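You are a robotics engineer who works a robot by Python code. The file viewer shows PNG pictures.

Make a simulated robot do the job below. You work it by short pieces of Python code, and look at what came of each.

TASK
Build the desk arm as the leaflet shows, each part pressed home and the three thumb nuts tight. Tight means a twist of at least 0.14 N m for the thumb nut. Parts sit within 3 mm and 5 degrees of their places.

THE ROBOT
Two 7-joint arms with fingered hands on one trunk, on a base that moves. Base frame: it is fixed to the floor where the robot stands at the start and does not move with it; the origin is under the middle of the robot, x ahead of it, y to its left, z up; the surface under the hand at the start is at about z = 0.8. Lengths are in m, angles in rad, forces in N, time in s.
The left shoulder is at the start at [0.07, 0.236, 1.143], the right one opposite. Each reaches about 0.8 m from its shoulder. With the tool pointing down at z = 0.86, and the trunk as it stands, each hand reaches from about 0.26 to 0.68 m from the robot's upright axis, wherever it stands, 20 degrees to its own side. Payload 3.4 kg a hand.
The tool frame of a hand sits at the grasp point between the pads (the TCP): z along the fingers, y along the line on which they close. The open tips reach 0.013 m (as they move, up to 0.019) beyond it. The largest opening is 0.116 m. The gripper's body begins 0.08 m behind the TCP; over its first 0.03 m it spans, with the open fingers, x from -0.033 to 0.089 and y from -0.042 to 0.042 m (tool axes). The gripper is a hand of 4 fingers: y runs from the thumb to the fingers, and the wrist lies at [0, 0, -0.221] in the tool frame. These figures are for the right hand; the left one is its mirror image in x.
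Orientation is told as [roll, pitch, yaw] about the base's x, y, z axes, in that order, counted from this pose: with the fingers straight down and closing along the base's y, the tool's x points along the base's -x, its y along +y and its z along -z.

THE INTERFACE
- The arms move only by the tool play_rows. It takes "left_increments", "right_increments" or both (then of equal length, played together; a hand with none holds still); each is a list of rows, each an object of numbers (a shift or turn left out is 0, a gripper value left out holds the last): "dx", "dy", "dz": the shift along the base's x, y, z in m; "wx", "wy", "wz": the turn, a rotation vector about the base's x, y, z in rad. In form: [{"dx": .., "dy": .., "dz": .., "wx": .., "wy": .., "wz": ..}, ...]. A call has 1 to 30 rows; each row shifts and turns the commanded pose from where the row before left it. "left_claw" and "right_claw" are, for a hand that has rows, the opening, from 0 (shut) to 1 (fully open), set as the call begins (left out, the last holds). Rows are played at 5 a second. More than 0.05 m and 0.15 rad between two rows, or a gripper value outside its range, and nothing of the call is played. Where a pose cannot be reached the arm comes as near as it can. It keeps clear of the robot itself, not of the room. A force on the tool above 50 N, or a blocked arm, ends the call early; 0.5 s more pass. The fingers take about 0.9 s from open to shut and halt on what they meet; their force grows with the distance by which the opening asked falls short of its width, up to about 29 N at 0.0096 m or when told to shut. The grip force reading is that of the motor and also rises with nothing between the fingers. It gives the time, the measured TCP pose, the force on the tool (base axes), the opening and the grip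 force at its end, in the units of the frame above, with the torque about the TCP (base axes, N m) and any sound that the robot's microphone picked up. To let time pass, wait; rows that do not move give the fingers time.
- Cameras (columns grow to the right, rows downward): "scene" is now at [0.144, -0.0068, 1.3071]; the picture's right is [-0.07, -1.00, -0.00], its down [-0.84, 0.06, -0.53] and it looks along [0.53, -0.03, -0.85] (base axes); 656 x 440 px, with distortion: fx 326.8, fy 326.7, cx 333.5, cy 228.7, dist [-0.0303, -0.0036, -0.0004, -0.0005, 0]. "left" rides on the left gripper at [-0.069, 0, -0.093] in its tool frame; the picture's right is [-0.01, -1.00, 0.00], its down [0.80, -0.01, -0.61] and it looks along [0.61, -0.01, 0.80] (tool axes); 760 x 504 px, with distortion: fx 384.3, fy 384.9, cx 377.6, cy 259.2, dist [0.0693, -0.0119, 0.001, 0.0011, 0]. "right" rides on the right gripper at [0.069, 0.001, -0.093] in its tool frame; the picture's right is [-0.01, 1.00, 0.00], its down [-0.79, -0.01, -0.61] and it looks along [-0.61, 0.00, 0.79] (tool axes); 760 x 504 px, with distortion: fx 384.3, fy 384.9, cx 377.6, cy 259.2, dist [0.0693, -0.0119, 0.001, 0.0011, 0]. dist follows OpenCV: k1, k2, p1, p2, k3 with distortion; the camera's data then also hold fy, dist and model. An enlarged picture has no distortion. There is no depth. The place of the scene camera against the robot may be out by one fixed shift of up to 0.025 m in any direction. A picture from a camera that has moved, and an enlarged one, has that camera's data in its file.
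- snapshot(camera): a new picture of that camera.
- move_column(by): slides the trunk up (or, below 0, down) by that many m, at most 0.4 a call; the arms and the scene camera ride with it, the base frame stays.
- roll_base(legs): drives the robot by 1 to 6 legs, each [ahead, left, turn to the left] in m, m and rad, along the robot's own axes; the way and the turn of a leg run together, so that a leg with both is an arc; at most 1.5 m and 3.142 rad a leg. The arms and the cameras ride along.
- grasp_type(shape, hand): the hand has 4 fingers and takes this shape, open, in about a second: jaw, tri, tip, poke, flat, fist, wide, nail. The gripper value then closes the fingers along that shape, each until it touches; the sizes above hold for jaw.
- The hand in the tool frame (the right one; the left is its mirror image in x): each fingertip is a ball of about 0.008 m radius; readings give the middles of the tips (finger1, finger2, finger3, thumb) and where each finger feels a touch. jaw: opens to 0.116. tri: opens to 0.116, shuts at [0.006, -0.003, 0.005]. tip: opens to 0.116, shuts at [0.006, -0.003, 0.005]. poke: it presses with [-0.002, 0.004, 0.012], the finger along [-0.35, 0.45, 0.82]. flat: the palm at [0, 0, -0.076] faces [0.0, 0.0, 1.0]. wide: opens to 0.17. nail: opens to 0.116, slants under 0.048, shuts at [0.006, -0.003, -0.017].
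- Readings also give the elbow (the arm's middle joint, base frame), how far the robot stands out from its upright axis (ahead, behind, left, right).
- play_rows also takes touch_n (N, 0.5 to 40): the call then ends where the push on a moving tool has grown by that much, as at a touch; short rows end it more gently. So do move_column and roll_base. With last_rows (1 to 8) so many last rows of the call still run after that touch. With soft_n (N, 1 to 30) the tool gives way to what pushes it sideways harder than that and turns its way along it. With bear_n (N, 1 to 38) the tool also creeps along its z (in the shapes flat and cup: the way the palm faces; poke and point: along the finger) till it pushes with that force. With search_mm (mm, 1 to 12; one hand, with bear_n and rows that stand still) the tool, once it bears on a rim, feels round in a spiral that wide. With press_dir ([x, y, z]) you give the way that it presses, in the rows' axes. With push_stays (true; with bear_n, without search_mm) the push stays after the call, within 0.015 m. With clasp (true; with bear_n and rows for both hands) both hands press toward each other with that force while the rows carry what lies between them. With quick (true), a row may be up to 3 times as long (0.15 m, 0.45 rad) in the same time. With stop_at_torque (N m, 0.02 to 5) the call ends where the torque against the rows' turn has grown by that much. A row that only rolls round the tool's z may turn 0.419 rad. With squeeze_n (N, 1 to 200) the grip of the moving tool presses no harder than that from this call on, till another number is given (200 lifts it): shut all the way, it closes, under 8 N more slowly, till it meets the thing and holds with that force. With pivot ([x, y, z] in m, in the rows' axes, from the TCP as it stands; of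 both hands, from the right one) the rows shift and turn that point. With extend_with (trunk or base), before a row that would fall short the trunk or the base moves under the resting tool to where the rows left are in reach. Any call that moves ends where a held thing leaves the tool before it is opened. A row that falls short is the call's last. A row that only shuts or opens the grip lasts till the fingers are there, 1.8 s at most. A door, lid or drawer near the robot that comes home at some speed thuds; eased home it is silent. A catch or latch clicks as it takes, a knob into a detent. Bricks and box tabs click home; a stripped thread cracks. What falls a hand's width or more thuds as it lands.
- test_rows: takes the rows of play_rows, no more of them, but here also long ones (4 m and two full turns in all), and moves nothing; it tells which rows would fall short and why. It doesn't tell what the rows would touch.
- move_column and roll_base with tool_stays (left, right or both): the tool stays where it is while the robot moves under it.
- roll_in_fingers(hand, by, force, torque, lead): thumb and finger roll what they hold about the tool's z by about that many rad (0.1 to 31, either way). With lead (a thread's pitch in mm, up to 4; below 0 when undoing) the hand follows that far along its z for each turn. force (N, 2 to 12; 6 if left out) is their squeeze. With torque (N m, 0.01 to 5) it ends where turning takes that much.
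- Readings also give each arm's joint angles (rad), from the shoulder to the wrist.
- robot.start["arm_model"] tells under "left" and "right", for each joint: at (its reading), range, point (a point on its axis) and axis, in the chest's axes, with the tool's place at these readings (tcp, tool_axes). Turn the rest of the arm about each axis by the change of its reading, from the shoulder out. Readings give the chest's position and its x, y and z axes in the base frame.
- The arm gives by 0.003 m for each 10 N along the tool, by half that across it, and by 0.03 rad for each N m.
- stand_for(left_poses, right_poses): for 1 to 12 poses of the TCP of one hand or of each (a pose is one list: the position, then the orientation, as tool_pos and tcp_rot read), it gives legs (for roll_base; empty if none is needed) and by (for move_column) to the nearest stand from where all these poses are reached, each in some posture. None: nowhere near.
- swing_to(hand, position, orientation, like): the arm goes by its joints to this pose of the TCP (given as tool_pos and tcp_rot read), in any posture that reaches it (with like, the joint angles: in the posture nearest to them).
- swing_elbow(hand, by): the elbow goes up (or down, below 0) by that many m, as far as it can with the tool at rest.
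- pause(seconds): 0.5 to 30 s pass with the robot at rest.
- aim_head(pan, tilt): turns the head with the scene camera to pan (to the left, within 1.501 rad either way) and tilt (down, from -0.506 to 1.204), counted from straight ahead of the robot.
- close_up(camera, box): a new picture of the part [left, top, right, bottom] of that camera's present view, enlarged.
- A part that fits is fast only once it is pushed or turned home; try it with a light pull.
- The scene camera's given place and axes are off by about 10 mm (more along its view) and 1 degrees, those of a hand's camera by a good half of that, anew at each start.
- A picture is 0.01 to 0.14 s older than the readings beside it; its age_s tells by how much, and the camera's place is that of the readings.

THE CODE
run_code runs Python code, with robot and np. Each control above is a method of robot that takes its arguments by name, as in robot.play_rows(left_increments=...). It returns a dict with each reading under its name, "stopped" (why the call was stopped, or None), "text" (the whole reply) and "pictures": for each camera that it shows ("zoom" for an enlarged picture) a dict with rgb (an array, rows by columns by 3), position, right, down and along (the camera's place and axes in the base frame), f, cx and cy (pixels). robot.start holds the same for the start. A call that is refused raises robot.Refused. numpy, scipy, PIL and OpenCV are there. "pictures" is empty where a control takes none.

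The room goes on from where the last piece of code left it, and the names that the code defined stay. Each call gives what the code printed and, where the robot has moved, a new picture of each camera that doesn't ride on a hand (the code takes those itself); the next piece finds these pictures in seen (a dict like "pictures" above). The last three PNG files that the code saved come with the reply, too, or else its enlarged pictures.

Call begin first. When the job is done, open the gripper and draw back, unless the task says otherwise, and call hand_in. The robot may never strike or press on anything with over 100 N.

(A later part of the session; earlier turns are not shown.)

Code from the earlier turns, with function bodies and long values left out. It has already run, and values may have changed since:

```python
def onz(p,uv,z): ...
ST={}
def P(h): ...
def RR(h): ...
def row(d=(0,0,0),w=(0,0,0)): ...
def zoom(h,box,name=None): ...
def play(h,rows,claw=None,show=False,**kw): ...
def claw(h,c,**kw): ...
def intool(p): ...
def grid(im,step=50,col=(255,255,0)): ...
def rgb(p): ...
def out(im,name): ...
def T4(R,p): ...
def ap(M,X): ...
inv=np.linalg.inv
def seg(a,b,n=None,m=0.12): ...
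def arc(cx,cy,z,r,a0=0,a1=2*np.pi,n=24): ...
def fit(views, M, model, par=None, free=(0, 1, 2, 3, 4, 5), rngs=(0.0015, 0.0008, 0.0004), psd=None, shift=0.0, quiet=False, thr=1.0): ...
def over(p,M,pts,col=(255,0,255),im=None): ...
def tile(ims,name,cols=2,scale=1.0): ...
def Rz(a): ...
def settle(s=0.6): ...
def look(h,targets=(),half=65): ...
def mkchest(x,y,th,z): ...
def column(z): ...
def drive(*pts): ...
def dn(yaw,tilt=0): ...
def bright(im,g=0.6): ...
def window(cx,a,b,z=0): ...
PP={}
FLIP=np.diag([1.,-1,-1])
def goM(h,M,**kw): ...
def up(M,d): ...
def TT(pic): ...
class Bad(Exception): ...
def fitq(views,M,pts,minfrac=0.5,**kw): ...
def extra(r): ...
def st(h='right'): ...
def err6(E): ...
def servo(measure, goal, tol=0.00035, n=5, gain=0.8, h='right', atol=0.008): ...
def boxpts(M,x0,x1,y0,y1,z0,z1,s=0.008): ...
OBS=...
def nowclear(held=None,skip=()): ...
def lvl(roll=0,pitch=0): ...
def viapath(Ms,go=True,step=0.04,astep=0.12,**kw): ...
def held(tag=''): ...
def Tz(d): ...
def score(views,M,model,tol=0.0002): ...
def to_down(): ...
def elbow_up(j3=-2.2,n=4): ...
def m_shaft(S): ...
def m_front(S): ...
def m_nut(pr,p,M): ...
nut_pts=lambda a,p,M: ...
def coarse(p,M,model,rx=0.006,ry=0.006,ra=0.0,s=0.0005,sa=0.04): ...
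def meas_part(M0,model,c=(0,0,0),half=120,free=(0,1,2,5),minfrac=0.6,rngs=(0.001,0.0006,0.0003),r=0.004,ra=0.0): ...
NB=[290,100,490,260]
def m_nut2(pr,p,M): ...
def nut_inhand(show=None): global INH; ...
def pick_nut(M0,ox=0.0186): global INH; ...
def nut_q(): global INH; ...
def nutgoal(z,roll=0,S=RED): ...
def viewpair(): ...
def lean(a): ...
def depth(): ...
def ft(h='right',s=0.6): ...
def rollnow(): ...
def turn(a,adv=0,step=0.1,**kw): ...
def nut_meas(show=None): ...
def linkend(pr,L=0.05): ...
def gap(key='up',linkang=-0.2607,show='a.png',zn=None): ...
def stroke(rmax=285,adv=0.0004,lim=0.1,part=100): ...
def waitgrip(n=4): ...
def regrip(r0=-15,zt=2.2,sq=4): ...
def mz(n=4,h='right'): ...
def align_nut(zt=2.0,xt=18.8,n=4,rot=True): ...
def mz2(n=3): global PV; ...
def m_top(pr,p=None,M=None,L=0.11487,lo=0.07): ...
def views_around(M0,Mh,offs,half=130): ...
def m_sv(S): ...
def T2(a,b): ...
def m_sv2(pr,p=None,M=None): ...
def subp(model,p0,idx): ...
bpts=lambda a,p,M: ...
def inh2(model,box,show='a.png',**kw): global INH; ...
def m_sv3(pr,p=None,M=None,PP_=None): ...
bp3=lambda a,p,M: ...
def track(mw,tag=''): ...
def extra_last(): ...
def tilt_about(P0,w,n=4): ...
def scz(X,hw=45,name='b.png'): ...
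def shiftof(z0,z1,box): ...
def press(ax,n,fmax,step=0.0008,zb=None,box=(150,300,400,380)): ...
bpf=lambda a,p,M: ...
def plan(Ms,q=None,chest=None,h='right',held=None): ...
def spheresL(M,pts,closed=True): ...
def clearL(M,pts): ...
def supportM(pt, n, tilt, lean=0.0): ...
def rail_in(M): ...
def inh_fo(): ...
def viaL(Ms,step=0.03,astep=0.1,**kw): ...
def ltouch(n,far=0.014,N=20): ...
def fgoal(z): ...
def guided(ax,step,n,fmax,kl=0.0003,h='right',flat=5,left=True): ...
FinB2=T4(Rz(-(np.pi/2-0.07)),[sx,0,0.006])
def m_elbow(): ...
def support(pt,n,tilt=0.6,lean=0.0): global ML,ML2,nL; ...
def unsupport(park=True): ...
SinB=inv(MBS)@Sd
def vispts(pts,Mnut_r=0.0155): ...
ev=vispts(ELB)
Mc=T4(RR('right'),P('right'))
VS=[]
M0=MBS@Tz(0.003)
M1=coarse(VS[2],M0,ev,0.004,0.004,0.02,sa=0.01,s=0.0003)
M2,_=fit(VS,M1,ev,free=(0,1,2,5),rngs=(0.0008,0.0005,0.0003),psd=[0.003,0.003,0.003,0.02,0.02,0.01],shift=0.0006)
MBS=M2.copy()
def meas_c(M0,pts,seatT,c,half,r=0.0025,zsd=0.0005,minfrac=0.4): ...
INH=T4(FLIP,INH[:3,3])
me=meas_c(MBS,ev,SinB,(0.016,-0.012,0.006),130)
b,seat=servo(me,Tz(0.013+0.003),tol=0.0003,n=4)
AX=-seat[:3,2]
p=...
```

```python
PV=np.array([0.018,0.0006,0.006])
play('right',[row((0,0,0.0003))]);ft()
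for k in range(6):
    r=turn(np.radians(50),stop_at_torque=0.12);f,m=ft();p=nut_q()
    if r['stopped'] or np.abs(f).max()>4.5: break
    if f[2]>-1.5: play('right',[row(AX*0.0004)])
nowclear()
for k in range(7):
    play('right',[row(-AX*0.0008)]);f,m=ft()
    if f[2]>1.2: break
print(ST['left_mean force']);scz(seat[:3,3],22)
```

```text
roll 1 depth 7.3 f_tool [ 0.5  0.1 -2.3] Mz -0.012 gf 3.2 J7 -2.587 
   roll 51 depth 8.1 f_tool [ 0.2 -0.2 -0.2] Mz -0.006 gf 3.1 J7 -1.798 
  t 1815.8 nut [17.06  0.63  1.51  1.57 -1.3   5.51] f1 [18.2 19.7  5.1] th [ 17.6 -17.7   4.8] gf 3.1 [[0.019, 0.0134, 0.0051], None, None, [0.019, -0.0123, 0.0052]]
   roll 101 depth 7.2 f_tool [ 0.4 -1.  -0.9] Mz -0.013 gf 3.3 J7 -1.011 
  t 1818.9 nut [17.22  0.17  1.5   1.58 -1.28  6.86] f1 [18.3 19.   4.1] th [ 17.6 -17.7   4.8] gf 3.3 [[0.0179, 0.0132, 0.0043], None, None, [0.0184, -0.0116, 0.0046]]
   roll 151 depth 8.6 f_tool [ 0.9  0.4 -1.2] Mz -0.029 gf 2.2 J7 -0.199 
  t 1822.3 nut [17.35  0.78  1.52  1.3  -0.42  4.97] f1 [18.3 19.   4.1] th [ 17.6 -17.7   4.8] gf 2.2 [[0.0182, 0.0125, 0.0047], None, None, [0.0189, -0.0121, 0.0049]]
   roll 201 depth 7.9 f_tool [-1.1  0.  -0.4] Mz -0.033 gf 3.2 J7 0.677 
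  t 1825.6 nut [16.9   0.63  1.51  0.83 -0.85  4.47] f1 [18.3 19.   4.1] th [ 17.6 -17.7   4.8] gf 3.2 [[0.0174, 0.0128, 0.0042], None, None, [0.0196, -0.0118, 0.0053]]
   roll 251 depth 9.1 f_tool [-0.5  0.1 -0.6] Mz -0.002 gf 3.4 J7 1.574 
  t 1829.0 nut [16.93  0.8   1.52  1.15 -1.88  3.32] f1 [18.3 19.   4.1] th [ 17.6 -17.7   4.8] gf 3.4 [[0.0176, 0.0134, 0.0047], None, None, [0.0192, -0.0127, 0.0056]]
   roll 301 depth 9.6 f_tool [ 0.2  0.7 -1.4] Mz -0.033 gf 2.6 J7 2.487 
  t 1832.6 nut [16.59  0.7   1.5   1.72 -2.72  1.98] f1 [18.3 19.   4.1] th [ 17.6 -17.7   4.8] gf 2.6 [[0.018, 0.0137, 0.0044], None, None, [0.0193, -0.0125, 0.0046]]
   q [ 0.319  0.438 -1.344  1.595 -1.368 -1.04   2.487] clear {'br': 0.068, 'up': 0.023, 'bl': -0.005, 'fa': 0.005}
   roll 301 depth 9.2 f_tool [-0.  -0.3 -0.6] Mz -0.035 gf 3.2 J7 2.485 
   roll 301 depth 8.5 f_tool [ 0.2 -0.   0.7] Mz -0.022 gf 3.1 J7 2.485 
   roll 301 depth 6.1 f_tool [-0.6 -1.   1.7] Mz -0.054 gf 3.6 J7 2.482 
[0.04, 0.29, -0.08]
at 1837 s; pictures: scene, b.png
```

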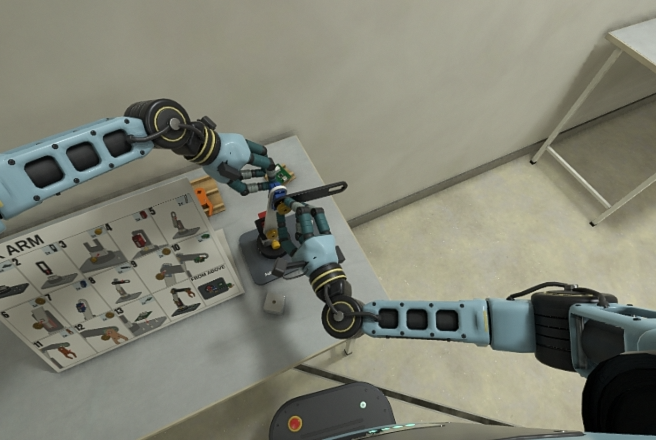

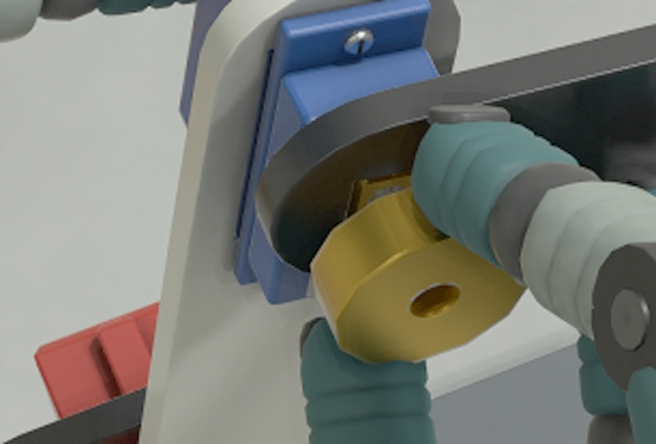

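```python
HOLD=False;PV=np.array([0.0185,0,0.006]);INH=T4(FLIP,[0.0185,0,0.0014])
def regrip(r0=-8,zt=2.2,sq=4,xt=18.5):
    claw('right',0.36);play('right',[row(-AX*0.002)])
    a=np.radians(r0-rollnow())
    for k in range(2): turn(a/2,step=0.14)
    e=align_nut(zt,xt)
    claw('right',0.0,squeeze_n=sq);waitgrip();ft()
for k in range(3):
    regrip();ok=stroke(rmax=295,adv=0.0003,part=102);print(ok)
    if not ok: break
claw('right',0.36);settle();gap('fo',-1.768)
```

```text
nut [ 18.12   1.57   2.83   0.     0.   -19.  ] score 41
   nut [18.1   0.62  2.04  0.    0.    0.22] score 44
   nut [18.76  0.15  2.17  0.    0.    0.26] score 44
   roll 3 depth 5.6 f_tool [-0.1 -0.9  0. ] Mz -0.001 gf 3.9 J7 -2.566 
   roll 105 depth 4.8 f_tool [-0.1 -2.5 -0.3] Mz -0.046 gf 4.6 J7 -0.942 
   nut [ 19.98   0.17   2.16   0.     0.   -24.39] score 33
   roll 207 depth 6.7 f_tool [-2.7 -0.5 -0. ] Mz -0.003 gf 3.6 J7 0.775 
   nut [18.92  0.52  1.72  0.    0.    3.05] score 35
   roll 295 depth 5.2 f_tool [-0.5 -0.9  0.5] Mz -0.003 gf 4.6 J7 2.375 
   nut [19.44  0.47  1.95  0.    0.    2.41] score 37
True
   nut [19.01 -0.68  3.75  0.    0.    4.91] score 44
   nut [18.82  0.17  2.21  0.    0.   -0.26] score 44
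   roll -3 depth 5.9 f_tool [-0.4  0.6  0.2] Mz -0.031 gf 3.9 J7 -2.669 
   roll 99 depth 6.5 f_tool [ 0.4  0.7 -0.4] Mz -0.023 gf 4.1 J7 -1.056 
   nut [18.   -0.64  2.06  0.    0.    4.82] score 34
   roll 201 depth 6.8 f_tool [ 0.1  1.4 -0.5] Mz 0.005 gf 4.2 J7 0.663 
   nut [18.12 -0.45  1.97  0.    0.    3.4 ] score 35
   roll 295 depth 7.3 f_tool [ 1.   2.2 -0.6] Mz -0.031 gf 4.0 J7 2.374 
   nut [17.75  0.12  2.15  0.    0.    0.15] score 42
True
   nut [18.61  1.32  3.78  0.    0.    3.02] score 44
   nut [17.94  0.26  2.38  0.    0.    0.01] score 44
   nut [18.68 -0.16  2.56  0.    0.   -0.01] score 44
   roll -5 depth 6.9 f_tool [ 0.2  0.5 -0.2] Mz -0.039 gf 3.9 J7 -2.709 
   roll 97 depth 6.7 f_tool [-0.1  1.6  0.8] Mz -0.017 gf 3.7 J7 -1.084 
   nut [ 18.13  -0.14   2.9    0.     0.   -14.25] score 34
   roll 199 depth 6.3 f_tool [0.7 0.5 0.4] Mz -0.022 gf 3.5 J7 0.625 
   nut [17.68 -0.21  2.55  0.    0.   10.89] score 35
   roll 295 depth 6.3 f_tool [ 0.7  2.6 -0. ] Mz 0.010 gf 4.3 J7 2.368 
   nut [17.36  0.35  2.44  0.    0.    8.48] score 37
True
   nut [ 17.7    0.92   2.62   0.     0.   -21.63] score 40
[(np.float64(20.4), np.float64(2.75), np.float64(-0.015)), (np.float64(20.1), np.float64(2.5), np.float64(-0.015)), (np.float64(19.0), np.float64(3.0), np.float64(-0.015)), (np.float64(18.3), np.float64(2.25), np.float64(-0.015)), (np.float64(18.0), np.float64(2.0), np.float64(-0.015))]
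at 1936 s; pictures: scene, b.png, a.png
```

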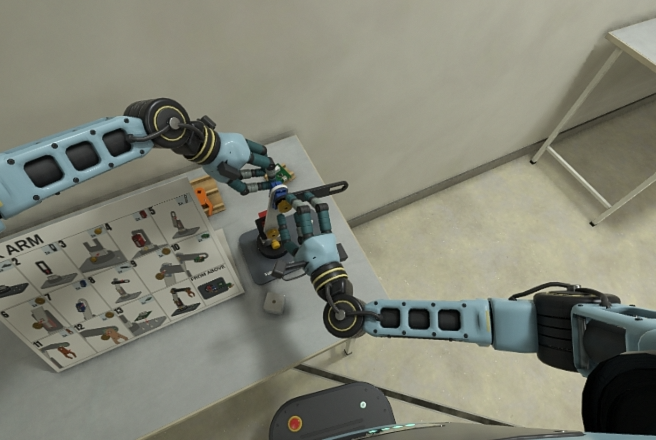

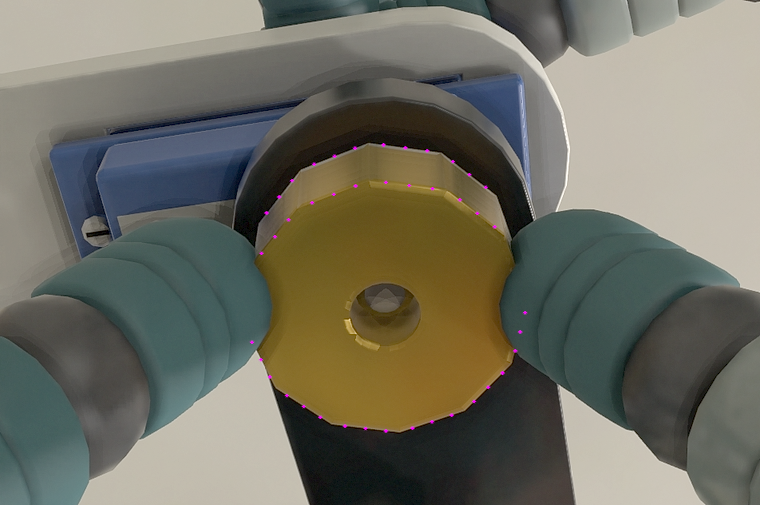

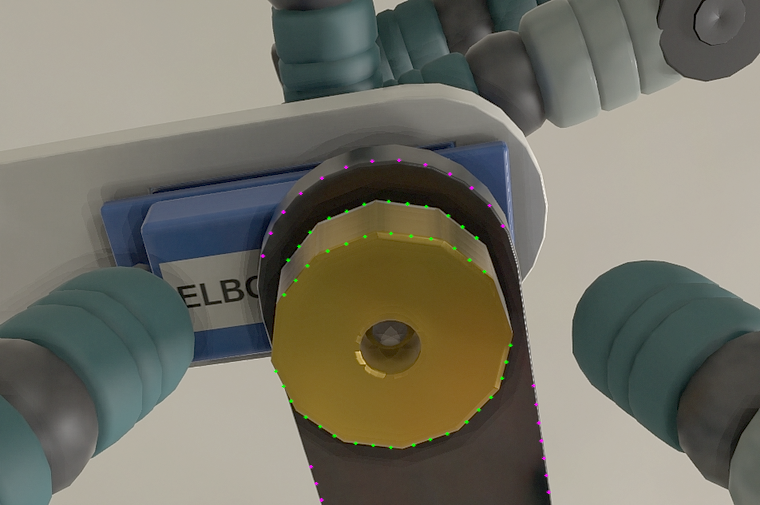

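```python
def stroke(rmax=295,adv=0.0004,lim=0.06,part=100):
    a0=None
    while rollnow()<rmax-8:
        play('right',[row(AX*adv)])
        r=turn(np.radians(min(part,rmax-rollnow())),stop_at_torque=0.1);f,m=ft();M,e=nut_meas('b.png')
        if r['stopped'] or np.abs(f).max()>4.5 or m[2]<-lim or abs(e[0]-18.5)>3: return False
    return True
for k in range(2):
    regrip(sq=6);ok=stroke(adv=0.0002,part=51);print(ok)
    if not ok: break
    claw('right',0.36);settle();gap('fo',-1.768)
```

```text
nut [21.87  0.99 -0.3   0.    0.   11.92] score 31
   nut [19.69  0.54  1.39  0.    0.    0.92] score 29
   nut [19.12  0.74  0.58  0.    0.   -0.63] score 32
   nut [18.73  0.35  1.02  0.    0.    0.38] score 32
   roll 4 depth -0.3 f_tool [ 0.5  0.2 -3.3] Mz -0.017 gf 5.8 J7 -2.574 
   roll 55 depth 0.5 f_tool [ 0.6  0.  -2.7] Mz -0.044 gf 5.9 J7 -1.758 
   nut [18.62  1.02  3.04  0.    0.   -1.3 ] score 21
   roll 106 depth 1.2 f_tool [ 2.6  3.4 -2. ] Mz -0.036 gf 5.8 J7 -0.948 
   nut [19.69  2.27  1.2   0.    0.   -0.39] score 15
   roll 157 depth 1.2 f_tool [ 3.8  1.3 -2.2] Mz -0.029 gf 5.8 J7 -0.112 
   nut [21.38  2.42  3.32  0.    0.   -5.2 ] score 26
   roll 208 depth 0.3 f_tool [ 1.6 -1.3 -2.7] Mz -0.051 gf 5.8 J7 0.777 
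   nut [20.53  1.17  7.29  0.    0.   13.29] score 14
   roll 259 depth 2.3 f_tool [-0.3 -2.4 -3.5] Mz -0.010 gf 6.4 J7 1.709 
   nut [22.25 -0.09  2.27  0.    0.    6.18] score 17
False
at 1969 s; pictures: scene, b.png
```

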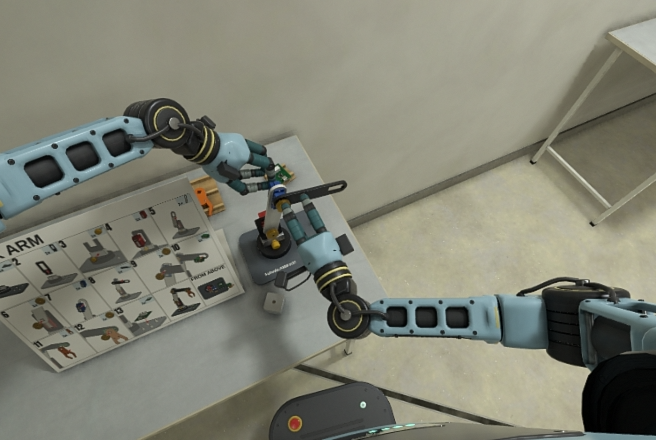

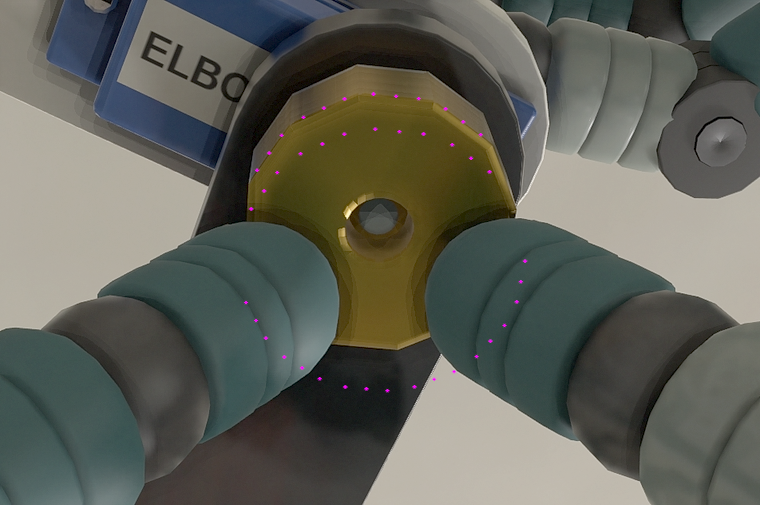

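```python
def nut_meas(show=None):
    p=intool(zoom('right',NB));best=None
    for z0 in(0.0015,0.005):
        M0=T4(FLIP,[0.019,0,z0]);M1=coarse(p,M0,m_nut2,0.004,0.003,0.26,sa=0.02)
        for dx in(0,0.0005,-0.0005):
            M,_=fit([p],M1@T4(np.eye(3),[dx,0,0]),m_nut2,free=(0,1,2,5),psd=[0.003,0.003,0.004,1,1,0.05],rngs=(0.0006,0.0004,0.0002),quiet=True);s=score([p],M,m_nut2)
            if best is None or s>best[0]: best=(s,M)
            if s>41: break
        if best[0]>41: break
    s,M=best;e=err6(M@T4(FLIP,[0,0,0]));print('   nut',e,'score %.0f'%s);nut_meas.s=s
    if show: out(bright(over(p,M,m_nut2(0,p,M))),show)
    return M,e
def align_nut(zt=2.0,xt=18.8,n=4,rot=True):
    for i in range(n):
        settle(0.5);M,e=nut_meas('c.png');d=np.array([e[0]-xt,e[1],e[2]-zt])/1000;da=np.radians((e[5]+15)%30-15)
        if nut_meas.s<36: raise Bad('nut fit')
        if np.abs(d[:2]).max()<0.0005 and abs(d[2])<0.0007 and(abs(da)<0.06 or not rot): break
        if np.abs(d).max()>0.007: raise Bad('nut off')
        if i==n-1: break
        play('right',[row(RR('right')@d*0.8)])
        if abs(da)>=0.06 and rot: turn(da)
    return e
claw('right',0.36);play('right',[row(-AX*0.001)])
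a=np.radians(-8-rollnow())
for k in range(2): turn(a/2,step=0.14)
play('right',[row(AX*0.002)]*2);ft();nut_meas('a.png')
```

```text
roll -8 depth 4.9 f_tool [-0.1 -0.   0.2] Mz -0.013 gf 0.1 J7 -2.761 
   nut [15.3  -1.68  5.63  0.    0.    2.96] score 49
at 1980 s; pictures: scene, a.png
```

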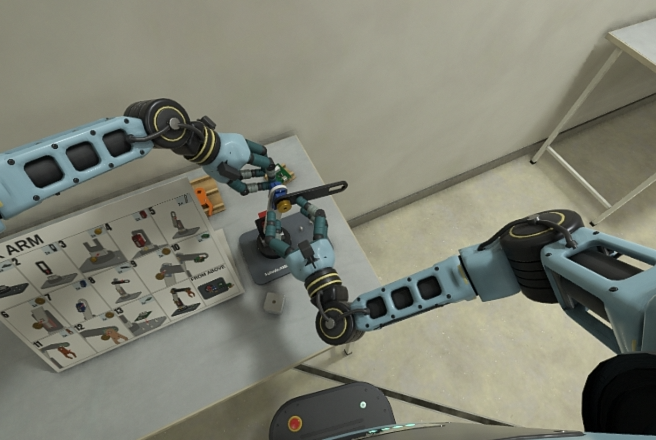

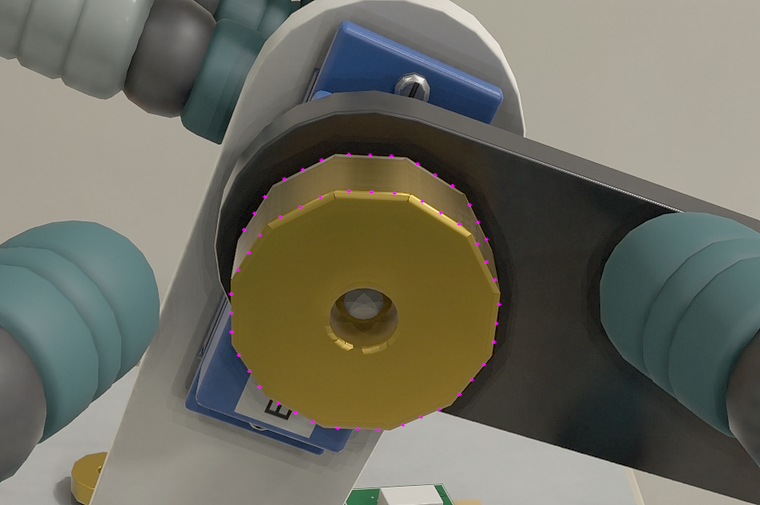

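```python
e=align_nut(2.2,18.5,n=5);claw('right',0.0,squeeze_n=6);waitgrip();ft()
ok=stroke(adv=0.0001,part=43);print(ok)
if ok: claw('right',0.36);settle();gap('fo',-1.768)
```

```text
nut [15.33 -1.71  5.66  0.    0.    2.91] score 49
   nut [18.   -0.9   3.22  0.    0.    2.93] score 44
   nut [18.71 -0.85  1.92  0.    0.    2.86] score 44
   nut [18.47  0.52  1.72  0.    0.    3.03] score 44
   nut [18.2  -0.02  1.87  0.    0.    2.97] score 44
   roll -8 depth 9.0 f_tool [-0.3  0.3  0.3] Mz -0.014 gf 6.5 J7 -2.752 
   roll 35 depth 7.5 f_tool [-0.7  0.5  1.9] Mz -0.054 gf 5.8 J7 -2.07 
   nut [17.93  0.08  2.3   0.    0.    1.87] score 36
   roll 78 depth 8.5 f_tool [0.2 0.2 1.1] Mz 0.016 gf 5.8 J7 -1.393 
   nut [17.99  0.    2.14  0.    0.    1.7 ] score 36
  > stopped in row 8 (right hand): the torque grew by the amount asked; the commanded pose is now the measured one
   roll 113 depth 9.7 f_tool [ 1.   1.4 -0. ] Mz -0.118 gf 6.0 J7 -0.838 
   nut [18.23 -0.07  2.09  0.    0.   -5.05] score 36
False
at 1997 s; pictures: scene, c.png, b.png
```

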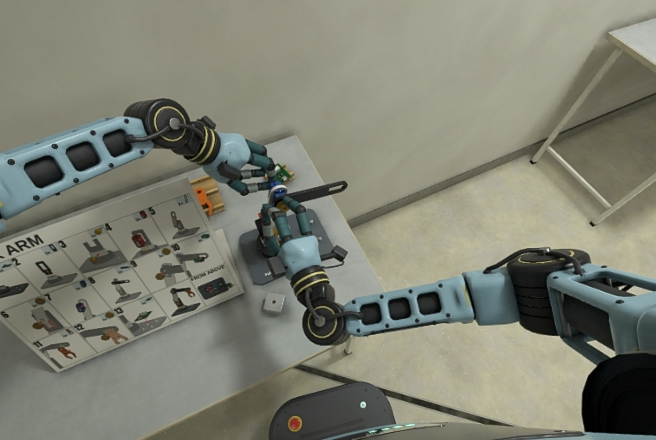

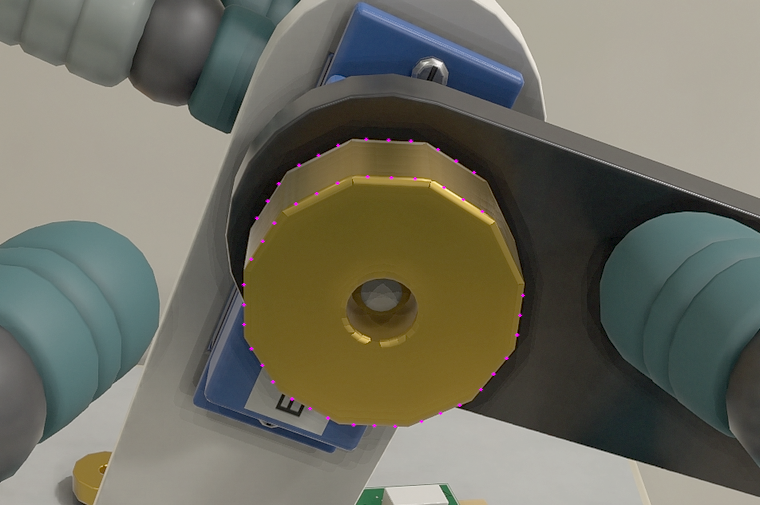

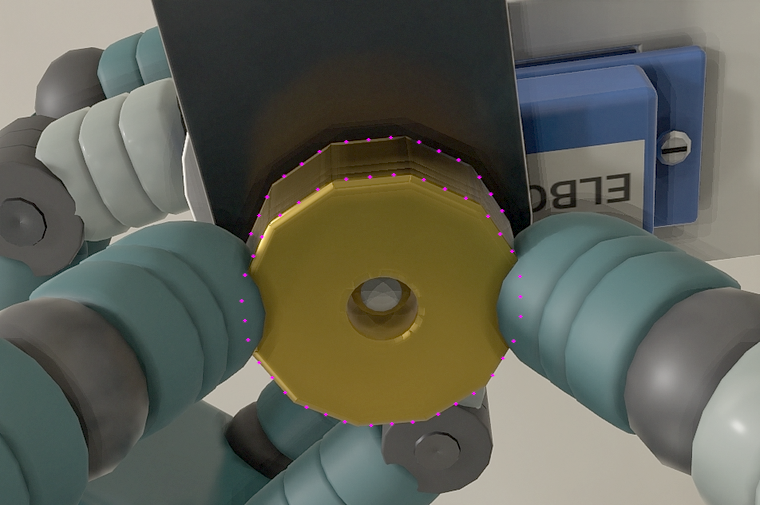

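```python
def tighten(target=0.2,n=9):
    regrip(r0=-3,zt=2.4,sq=20,xt=18.7);mz2();last=0
    for k in range(n):
        r=turn(np.radians(3.5),step=0.035);f,m,e=mz2()
        if r['stopped'] or np.abs(f).max()>7 or abs(e[0]-18.7)>2.5: return False
        if m[2]<-target:
            f,m=mz(4)
            if m[2]<-target+0.015: return True
print(tighten())
```

```text
nut [18.63  0.48  3.99  0.    0.   -9.37] score 44
   nut [19.06  0.35  2.87  0.    0.    0.06] score 44
   roll -13 depth 7.9 f_tool [-0.2  0.4  1. ] Mz -0.024 gf 9.5 J7 -2.836 
   nut [19.45  0.17  2.72  0.    0.   -0.21] score 36
   roll -12.5 f [0.2 0.2 0.5] M [ 0.006 -0.009 -0.006] Mz -0.011 gf 9.2 w 0.0145
      nut angle in world 17.3
   nut [19.2   0.16  2.75  0.    0.   -3.41] score 41
   roll -8.8 f [ 0.1 -1.   0.7] M [-0.03  -0.022 -0.013] Mz 0.006 gf 12.7 w 0.0152
      nut angle in world 17.8
   nut [19.31  0.31  2.54  0.    0.   -6.72] score 36
   roll -5.3 f [ 0.1 -0.5  0.6] M [ 0.001 -0.001 -0.017] Mz -0.007 gf 19.5 w 0.0156
      nut angle in world 18.0
   nut [ 19.04   0.35   2.36   0.     0.   -10.26] score 35
   roll -1.9 f [0.2 0.2 1. ] M [-0.035 -0.021 -0.043] Mz -0.047 gf 20.1 w 0.0156
      nut angle in world 17.9
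   nut [18.76  0.18  2.19  0.    0.   16.6 ] score 35
   roll 1.5 f [0.1 0.7 1.1] M [ 0.011 -0.034 -0.058] Mz -0.072 gf 19.8 w 0.0157
      nut angle in world 18.1
   nut [ 18.52   0.01   2.2    0.     0.   -16.88] score 35
   roll 4.9 f [0.  0.7 1.2] M [ 0.023 -0.035 -0.097] Mz -0.110 gf 19.5 w 0.0157
      nut angle in world 18.1
   nut [ 19.07  -0.     2.1    0.     0.   -20.63] score 35
   roll 8.3 f [1.  1.1 1. ] M [ 0.007 -0.002 -0.13 ] Mz -0.150 gf 19.9 w 0.0157
      nut angle in world 17.7
   nut [18.88 -0.14  2.3   0.    0.    6.76] score 35
   roll 11.9 f [0.2 0.8 1.6] M [ 0.    -0.022 -0.176] Mz -0.191 gf 20.3 w 0.0157
      nut angle in world 18.7
   nut [18.49 -0.17  2.48  0.    0.    5.19] score 34
   roll 15.4 f [0.1 0.7 1.9] M [-0.009 -0.034 -0.175] Mz -0.188 gf 19.6 w 0.0157
      nut angle in world 20.6
   nut [18.42 -0.11  2.23  0.    0.    4.1 ] score 34
   roll 18.8 f [0.3 1.2 0.4] M [-0.005  0.008 -0.214] Mz -0.236 gf 19.7 w 0.0157
      nut angle in world 22.9
   roll 18.8 f [0.2 1.1 0.4] M [ 0.001 -0.022 -0.204] Mz -0.224 gf 19.9 w 0.0157
True
at 2035 s; pictures: scene, c.png, a.png
```

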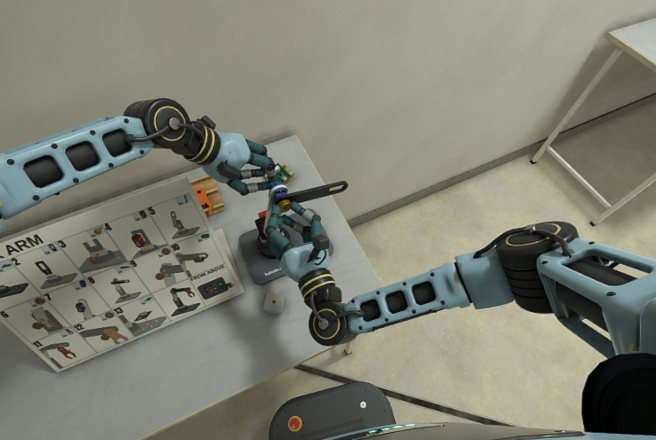

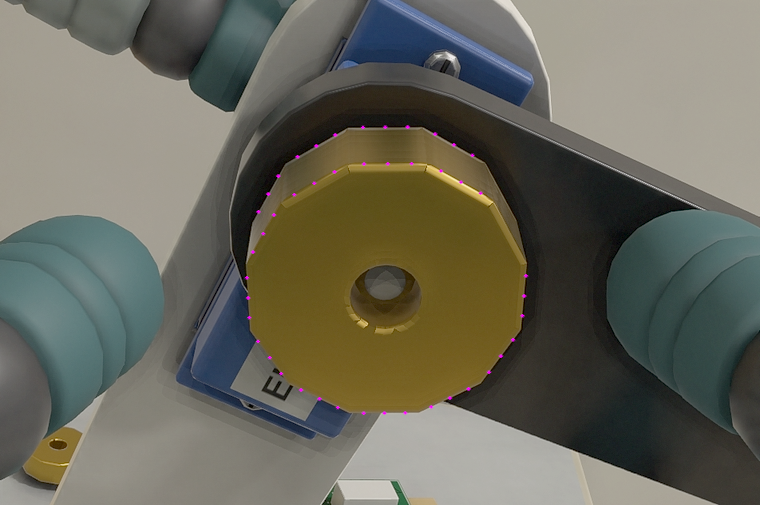

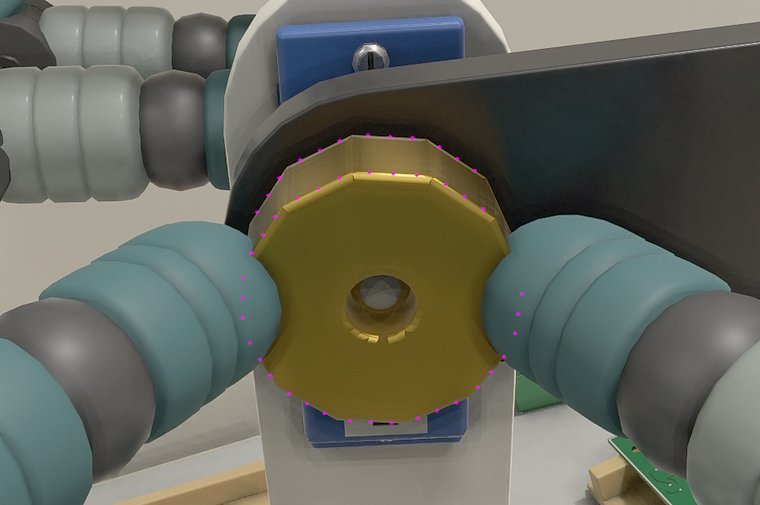

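```python
claw('right',0.4);ft();play('right',[row(-AX*0.004)]*3+[row(-AX*0.012)]*3)
unsupport()
MFA=MBS@FinB2
claw('right',0.8)
WINF=T4(np.eye(3),[PP['fo'][2],0,0])
Mv=MFA@WINF@T4(FLIP,[0,0,0.06])@T4(np.eye(3),[-0.015,0,0]);viapath([Mv],step=0.025,astep=0.14)
VF=[]
for d in([0,0,0],[0,0.035,0],[0,-0.035,0],[0.03,0,0]):
    viapath([Mv@T4(np.eye(3),d)],step=0.02);b,zs=look('right',[ap(MFA@WINF,[0.0,0,0])],110);VF.append(zs[0])
def m_ftop(pr,p=None,M=None,L=PP['fo'][2],lo=0.075):
    a,b,nb,na,r1,e,r0=pr
    o=[window(L,a,b),seg((L+a,nb,0),(L+na,nb,0),4),seg((L+a,-nb,0),(L+na,-nb,0),4),seg((L+na,-nb,0),(L+na,nb,0),5),arc(e,0,0,r1-0.0002,-1.4,1.4,14)]
    o+=[seg((lo,g*r0,-0.0003),(e,g*r1,-0.0003),20) for g in(1,-1)]
    return np.vstack(o)
pf0=[0.01615,0.009,0.0034,0.0196,0.0153,0.1245,0.0155]
M1=coarse(VF[0],MFA,m_ftop(pf0),0.005,0.005,0.0,s=0.0003)
Mu,PF=fit(VF,M1,m_ftop,par=pf0,free=(0,1,2,3,4,5),rngs=(0.001,0.0006,0.0004,0.0003),psd=[0.003,0.003,0.003,0.01,0.01,0.02],shift=0.0006)
print(err6(inv(MFA)@Mu),ap(Mu@WINF,[0,0,0]))
tile([bright(over(v,Mi,m_ftop(PF))) for v,Mi in zip(VF,fit.Ms)],'a.png',2)
ps=robot.snapshot(camera='scene')['pictures']['scene'];out(grid(rgb(ps),50),'b.png')
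```

```text
roll 19 depth 9.0 f_tool [ 0.2  0.2 -0.1] Mz -0.032 gf 0.0 J7 -2.321 
left t 2041.7 pos [ 0.4996 -0.0595  1.2042] rpy [-0.604  0.004  0.069] F [-0.3 -1.  -0.3] M [0.03, -0.03, -0.01] w 0.0 gf 10.3 
   qL [ 1.625  0.668 -1.627  1.424 -1.148  1.068 -0.703] {}
left t 2044.6 pos [0.3886 0.2196 1.3193] rpy [-0.005 -0.004  0.158] F [-0.2  1.   0.3] M [0.0, 0.02, 0.0] w 0.0 gf 10.0 
   qL [ 2.107  1.225 -1.689  1.836 -1.292  1.885 -0.623] {}
right t 2048.2 pos [ 0.3645 -0.2249  1.0141] rel.level [0.0144 0.0378 1.7804] F [ 0.4  1.2 -0.7] M [-0.03, 0.0, 0.02] w 0.0927 gf 0.0 
   q [ 0.567  0.717 -1.735  1.723 -1.265 -1.264 -0.756] clear {'bl': 0.072, 'fa': 0.049}
right t 2048.7 pos [ 0.3633 -0.2267  1.0126] rel.level [0.0144 0.0377 1.7784] F [1.4 0.7 0.1] M [0.0, 0.02, -0.01] w 0.0927 gf 0.0 
   q [ 0.565  0.721 -1.737  1.724 -1.269 -1.267 -0.756] clear {'bl': 0.074, 'fa': 0.051}
right t 2050.3 pos [ 0.3639 -0.2183  0.9798] rel.level [0.0166 0.0403 1.7734] F [-0.1 -0.9  0. ] M [0.02, 0.02, -0.01] w 0.0927 gf 0.1 
   q [ 0.552  0.628 -1.77   1.569 -1.29  -1.29  -0.688] clear {'bl': 0.073, 'fa': 0.049}
right t 2052.2 pos [ 0.3644 -0.232   1.0483] rel.level [0.0116 0.0323 1.7735] F [ 0.1 -0.4  0.2] M [0.01, -0.03, 0.0] w 0.0927 gf 0.0 
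   q [ 0.607  0.81  -1.721  1.881 -1.218 -1.248 -0.841] clear {'bl': 0.073, 'fa': 0.047}
right t 2053.9 pos [ 0.3647 -0.2538  1.0065] rel.level [0.0094 0.0314 1.7765] F [0.9 0.2 0.2] M [-0.01, -0.02, -0.03] w 0.0927 gf 0.0 
   q [ 0.593  0.778 -1.761  1.71  -1.279 -1.246 -0.682] clear {'fa': 0.05}
fit n 398 of 404 med mm 0.019 d [-0.0002  0.0004 -0.0004  0.0057 -0.0038 -0.0052] par mm [ 16.4269   8.9158   3.3546  19.9518  15.519  124.8376  15.6783]
[ 1.39  1.36 -0.37  0.32 -0.22 -0.3 ] [ 0.4247 -0.2378  1.0132]
at 2054 s; pictures: scene, a.png, b.png
```

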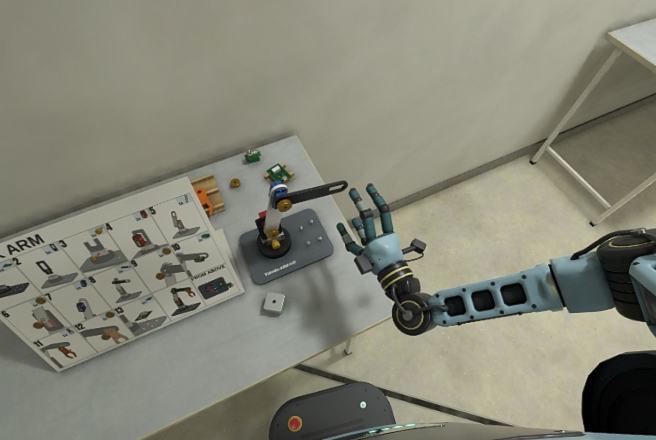

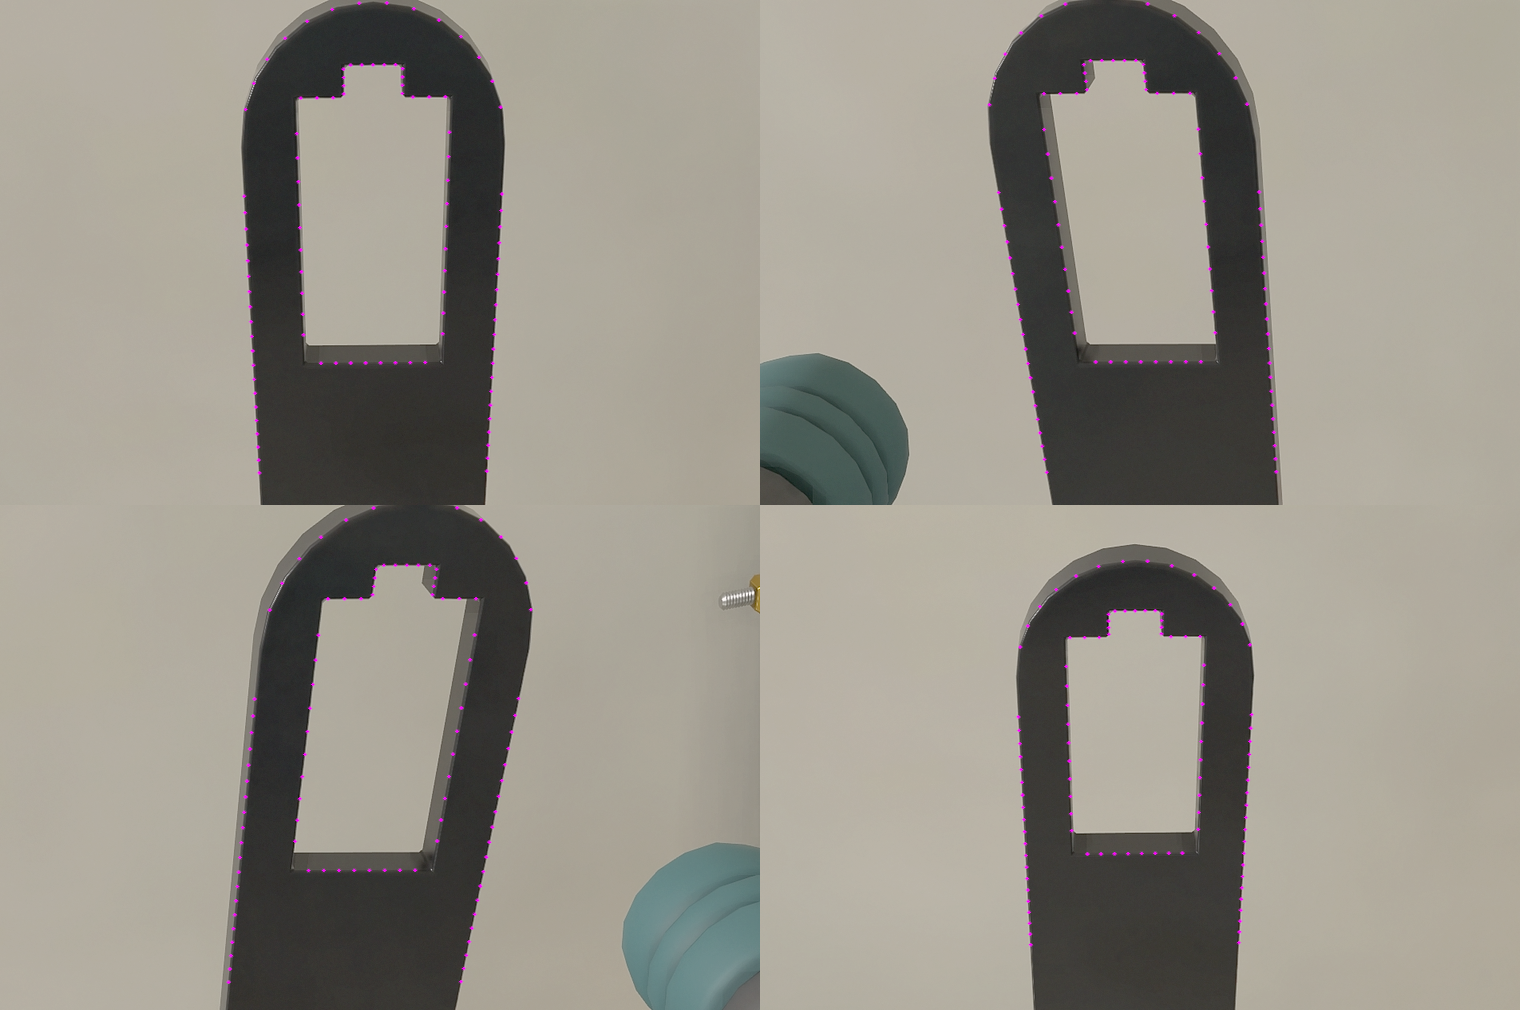

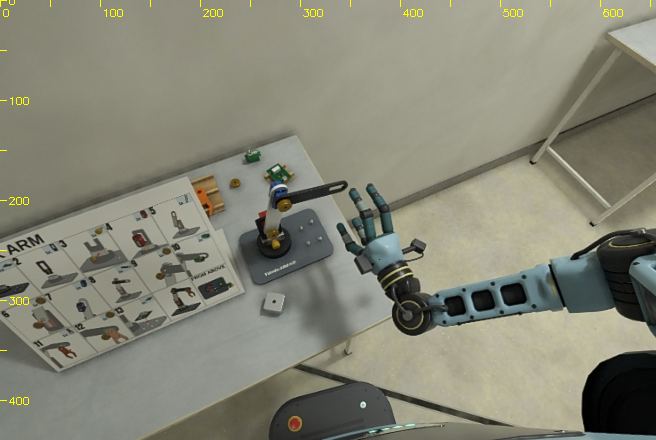

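```python
MFA=Mu.copy();FTOP=m_ftop(PF);OBS['fa']=boxpts(MFA,-0.016,0.141,-0.016,0.016,-0.0055,0.0);OBS['bl']=boxpts(MBS,-0.027,0.027,-0.012,0.012,-0.038,0.02)
zz=zoom('scene',[380,130,540,237]);out(grid(rgb(zz),50),'a.png')
def tc(X): return ((np.array(X)-[0.17,0,0])@Rz(0.07)).round(3)
for uv in[(400,209),(450,186),(520,154)]: print('floor',tc(onz(ps,np.array(uv,float),0.0)))
for uv in[(297,135),(200,158),(392,318),(253,160),(278,175),(236,185)]: print('table',onz(ps,np.array(uv,float),0.8).round(3),tc(onz(ps,np.array(uv,float),0.8)))
```

```text
floor [ 0.608 -0.869 -0.   ]
floor [ 0.613 -1.221  0.   ]
floor [ 0.619 -1.777  0.   ]
table [ 0.799 -0.278  0.8  ] [ 0.608 -0.321  0.8  ]
table [0.822 0.022 0.8  ] [ 0.652 -0.024  0.8  ]
table [ 0.178 -0.286  0.8  ] [-0.012 -0.286  0.8  ]
table [ 0.752 -0.123  0.8  ] [ 0.572 -0.163  0.8  ]
table [ 0.669 -0.174  0.8  ] [ 0.486 -0.209  0.8  ]
table [ 0.681 -0.053  0.8  ] [ 0.506 -0.089  0.8  ]
at 2054 s; pictures: a.png
```

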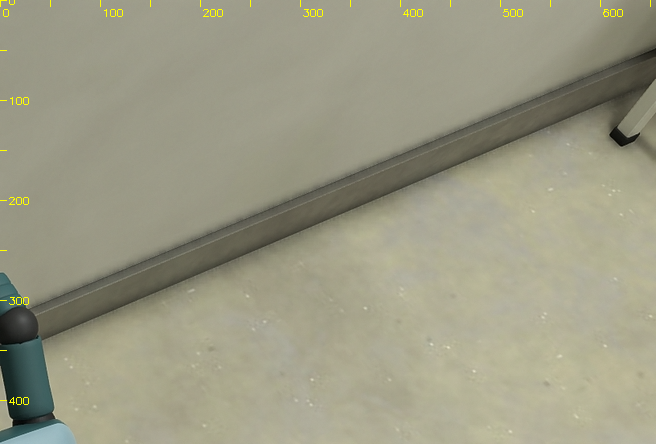

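```python
claw('right',0.5)
viapath([T4(lvl(0.6),[0.33,-0.33,1.07]),T4(lvl(),[0.34,-0.42,1.09])],step=0.035,astep=0.14)
to_down();elbow_up(-1.8,2)
Gp=np.array([0.755,-0.115,0.83])
Rg=dn(0.07,0.35);print(Rg)
Mg=T4(Rg,Gp-Rg@np.array([-0.019,0,0.005]))
for bp in[(0.10,0.10,0.07,1.36),(0.12,0.08,0.07,1.33),(0.12,0.08,0.2,1.33)]:
    print(bp);plan([up(Mg,0.3),up(Mg,0.1),Mg],np.array([2.0,1.0,-2.2,1.8,-1.3,1.3,2.3]),mkchest(*bp))
```

```text
right t 2059.8 pos [ 0.3415 -0.4207  1.0902] rel.level [ 0.009  -0.005   0.0028] F [ 0.7 -0.2  0.1] M [0.0, 0.0, 0.0] w 0.0575 gf 0.1 
   q [ 0.801  1.408 -1.829  1.998 -1.433 -1.005 -2.115] clear {}
right t 2060.9 pos [ 0.3754 -0.489   1.1025] rel.level [-0.231   0.0008  0.0016] F [-0.1 -0.2 -0.2] M [0.0, 0.02, 0.01] w 0.0573 gf 0.1 
   q [ 0.826  1.382 -1.747  1.929 -1.169 -1.042 -2.213] clear {}
    [ 0.948  1.47  -1.639  2.065 -1.307 -0.471 -1.902]
    [ 1.066  1.566 -1.52   2.197 -1.504  0.11  -1.517]
    [ 1.159  1.655 -1.377  2.316 -1.649  0.679 -1.182]
    [ 1.211  1.742 -1.215  2.431 -1.801  1.23  -0.81 ]
right t 2069.6 pos [ 0.2534 -0.3886  1.242 ] rpy [ 0.001 -0.004  2.947] F [-0.3  0.  -0.1] M [-0.01, 0.0, -0.01] w 0.0573 gf 0.0 
   q [ 1.356  1.3   -1.049  2.176 -1.436  1.862 -0.639] clear {}
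   q [ 2.442  1.278 -2.227  2.176 -1.276  1.6   -0.696] elbow [-0.0047, -0.5578, 1.4487] clear [0.709 0.624 0.511]
[[-0.9371 -0.0699  0.3421]
 [-0.0657  0.9976  0.024 ]
 [-0.3429  0.     -0.9394]]
(0.1, 0.1, 0.07, 1.36)
   [ 0.735 -0.116  1.128] q [ 1.91  0.74 -2.15  1.46 -1.5   0.99  2.27] elbow [ 0.41 -0.28  1.42] mg 0.42 {'wall': 0.04}
   [ 0.735 -0.116  0.928] q [ 1.46  0.54 -2.22  1.12 -1.62  0.62  2.31] elbow [ 0.44 -0.23  1.32] mg 0.35 {'wall': 0.04}
   [ 0.735 -0.116  0.828] q [ 1.12  0.31 -2.12  0.58 -1.4   0.51  1.98] elbow [ 0.43 -0.17  1.23] mg 0.45 {'up': 0.078, 'bl': 0.07, 'table': 0.008, 'wall': 0.04}
(0.12, 0.08, 0.07, 1.33)
   [ 0.735 -0.116  1.128] q [ 1.98  0.76 -2.12  1.57 -1.52  1.06  2.36] elbow [ 0.43 -0.31  1.4 ] mg 0.44 {'wall': 0.04}
   [ 0.735 -0.116  0.928] q [ 1.56  0.6  -2.22  1.33 -1.74  0.69  2.49] elbow [ 0.46 -0.27  1.31] mg 0.34 {'wall': 0.04}
   [ 0.735 -0.116  0.828] q [ 1.29  0.43 -2.21  0.97 -1.7   0.53  2.39] elbow [ 0.46 -0.23  1.24] mg 0.36 {'table': 0.008, 'wall': 0.04}
(0.12, 0.08, 0.2, 1.33)
   [ 0.735 -0.116  1.128] q [ 2.06  1.   -2.18  1.72 -1.6   1.11  2.41] elbow [ 0.44 -0.32  1.39] mg 0.39 {'wall': 0.04}
   [ 0.735 -0.116  0.928] q [ 1.61  0.83 -2.26  1.5  -1.86  0.69  2.6 ] elbow [ 0.48 -0.28  1.32] mg 0.30 {'wall': 0.04}
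   [ 0.735 -0.116  0.828] q [ 1.33  0.65 -2.26  1.17 -1.86  0.5   2.6 ] elbow [ 0.49 -0.24  1.26] mg 0.31 {'table': 0.008, 'wall': 0.04}
at 2072 s; pictures: scene
```

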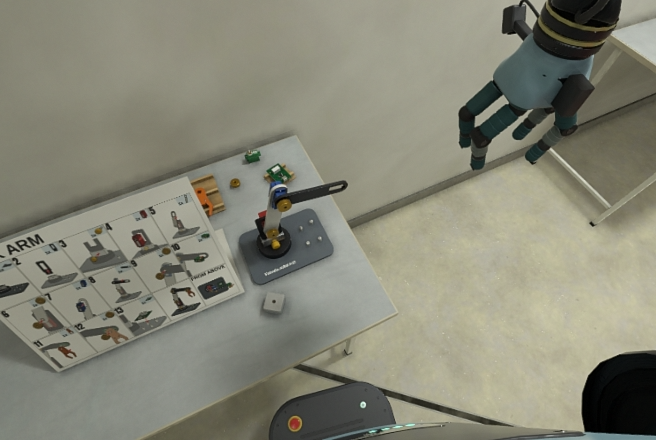

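```python
drive((-0.06,0.09,0.12),(0.125,0.09,0.15));st()
p0=P('right')
viapath([T4(dn(2.2),p0),T4(dn(1.2),p0+[0.03,0.01,0]),T4(dn(0.07,0.2),[0.68,-0.115,1.17])],step=0.03,astep=0.14)
column(1.34);elbow_up(-2.1,3)
Mh=T4(Rg,[0.705,-0.115,0.90]);plan([Mh]);viapath([Mh],step=0.03)
b,zs=look('right',[Gp],110);out(bright(rgb(b)),'a.png');out(bright(rgb(zs[0])),'b.png')
```

```text
base [0.1172 0.0914 0.153 ] None 
right t 2075.2 pos [ 0.5367 -0.1421  1.241 ] rpy [ 0.002 -0.005 -3.044] F [ 0.3  0.2 -0.9] M [0.02, -0.02, -0.03] w 0.0573 gf 0.0 
right t 2080.9 pos [ 0.6773 -0.1142  1.1697] rpy [-0.004 -0.198  0.074] F [ 0.4 -0.5  0.9] M [0.01, 0.01, 0.0] w 0.0573 gf 0.1 
   q [ 2.086  0.96  -2.196  1.78  -1.477  1.192  2.391] clear {}
column [0.1207, 0.0874, 1.3402] None 
   q [ 2.082  0.96  -2.192  1.78  -1.477  1.194  2.391] elbow [0.4135, -0.3228, 1.4123] clear [0.427 0.332 0.218]
   [ 0.705 -0.115  0.9  ] q [ 1.51  0.75 -2.27  1.46 -1.95  0.63  2.67] elbow [ 0.46 -0.27  1.31] mg 0.30 {'table': 0.08, 'wall': 0.071}
right t 2084.2 pos [ 0.7048 -0.1139  0.9012] rpy [ 0.003 -0.349  0.068] F [-0.3  0.5 -0.3] M [0.0, -0.03, -0.01] w 0.0573 gf 0.1 
   q [ 1.4    0.819 -2.077  1.48  -2.026  0.719  2.628] clear {'wall': 0.073}
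at 2085 s; pictures: scene, a.png, b.png
```

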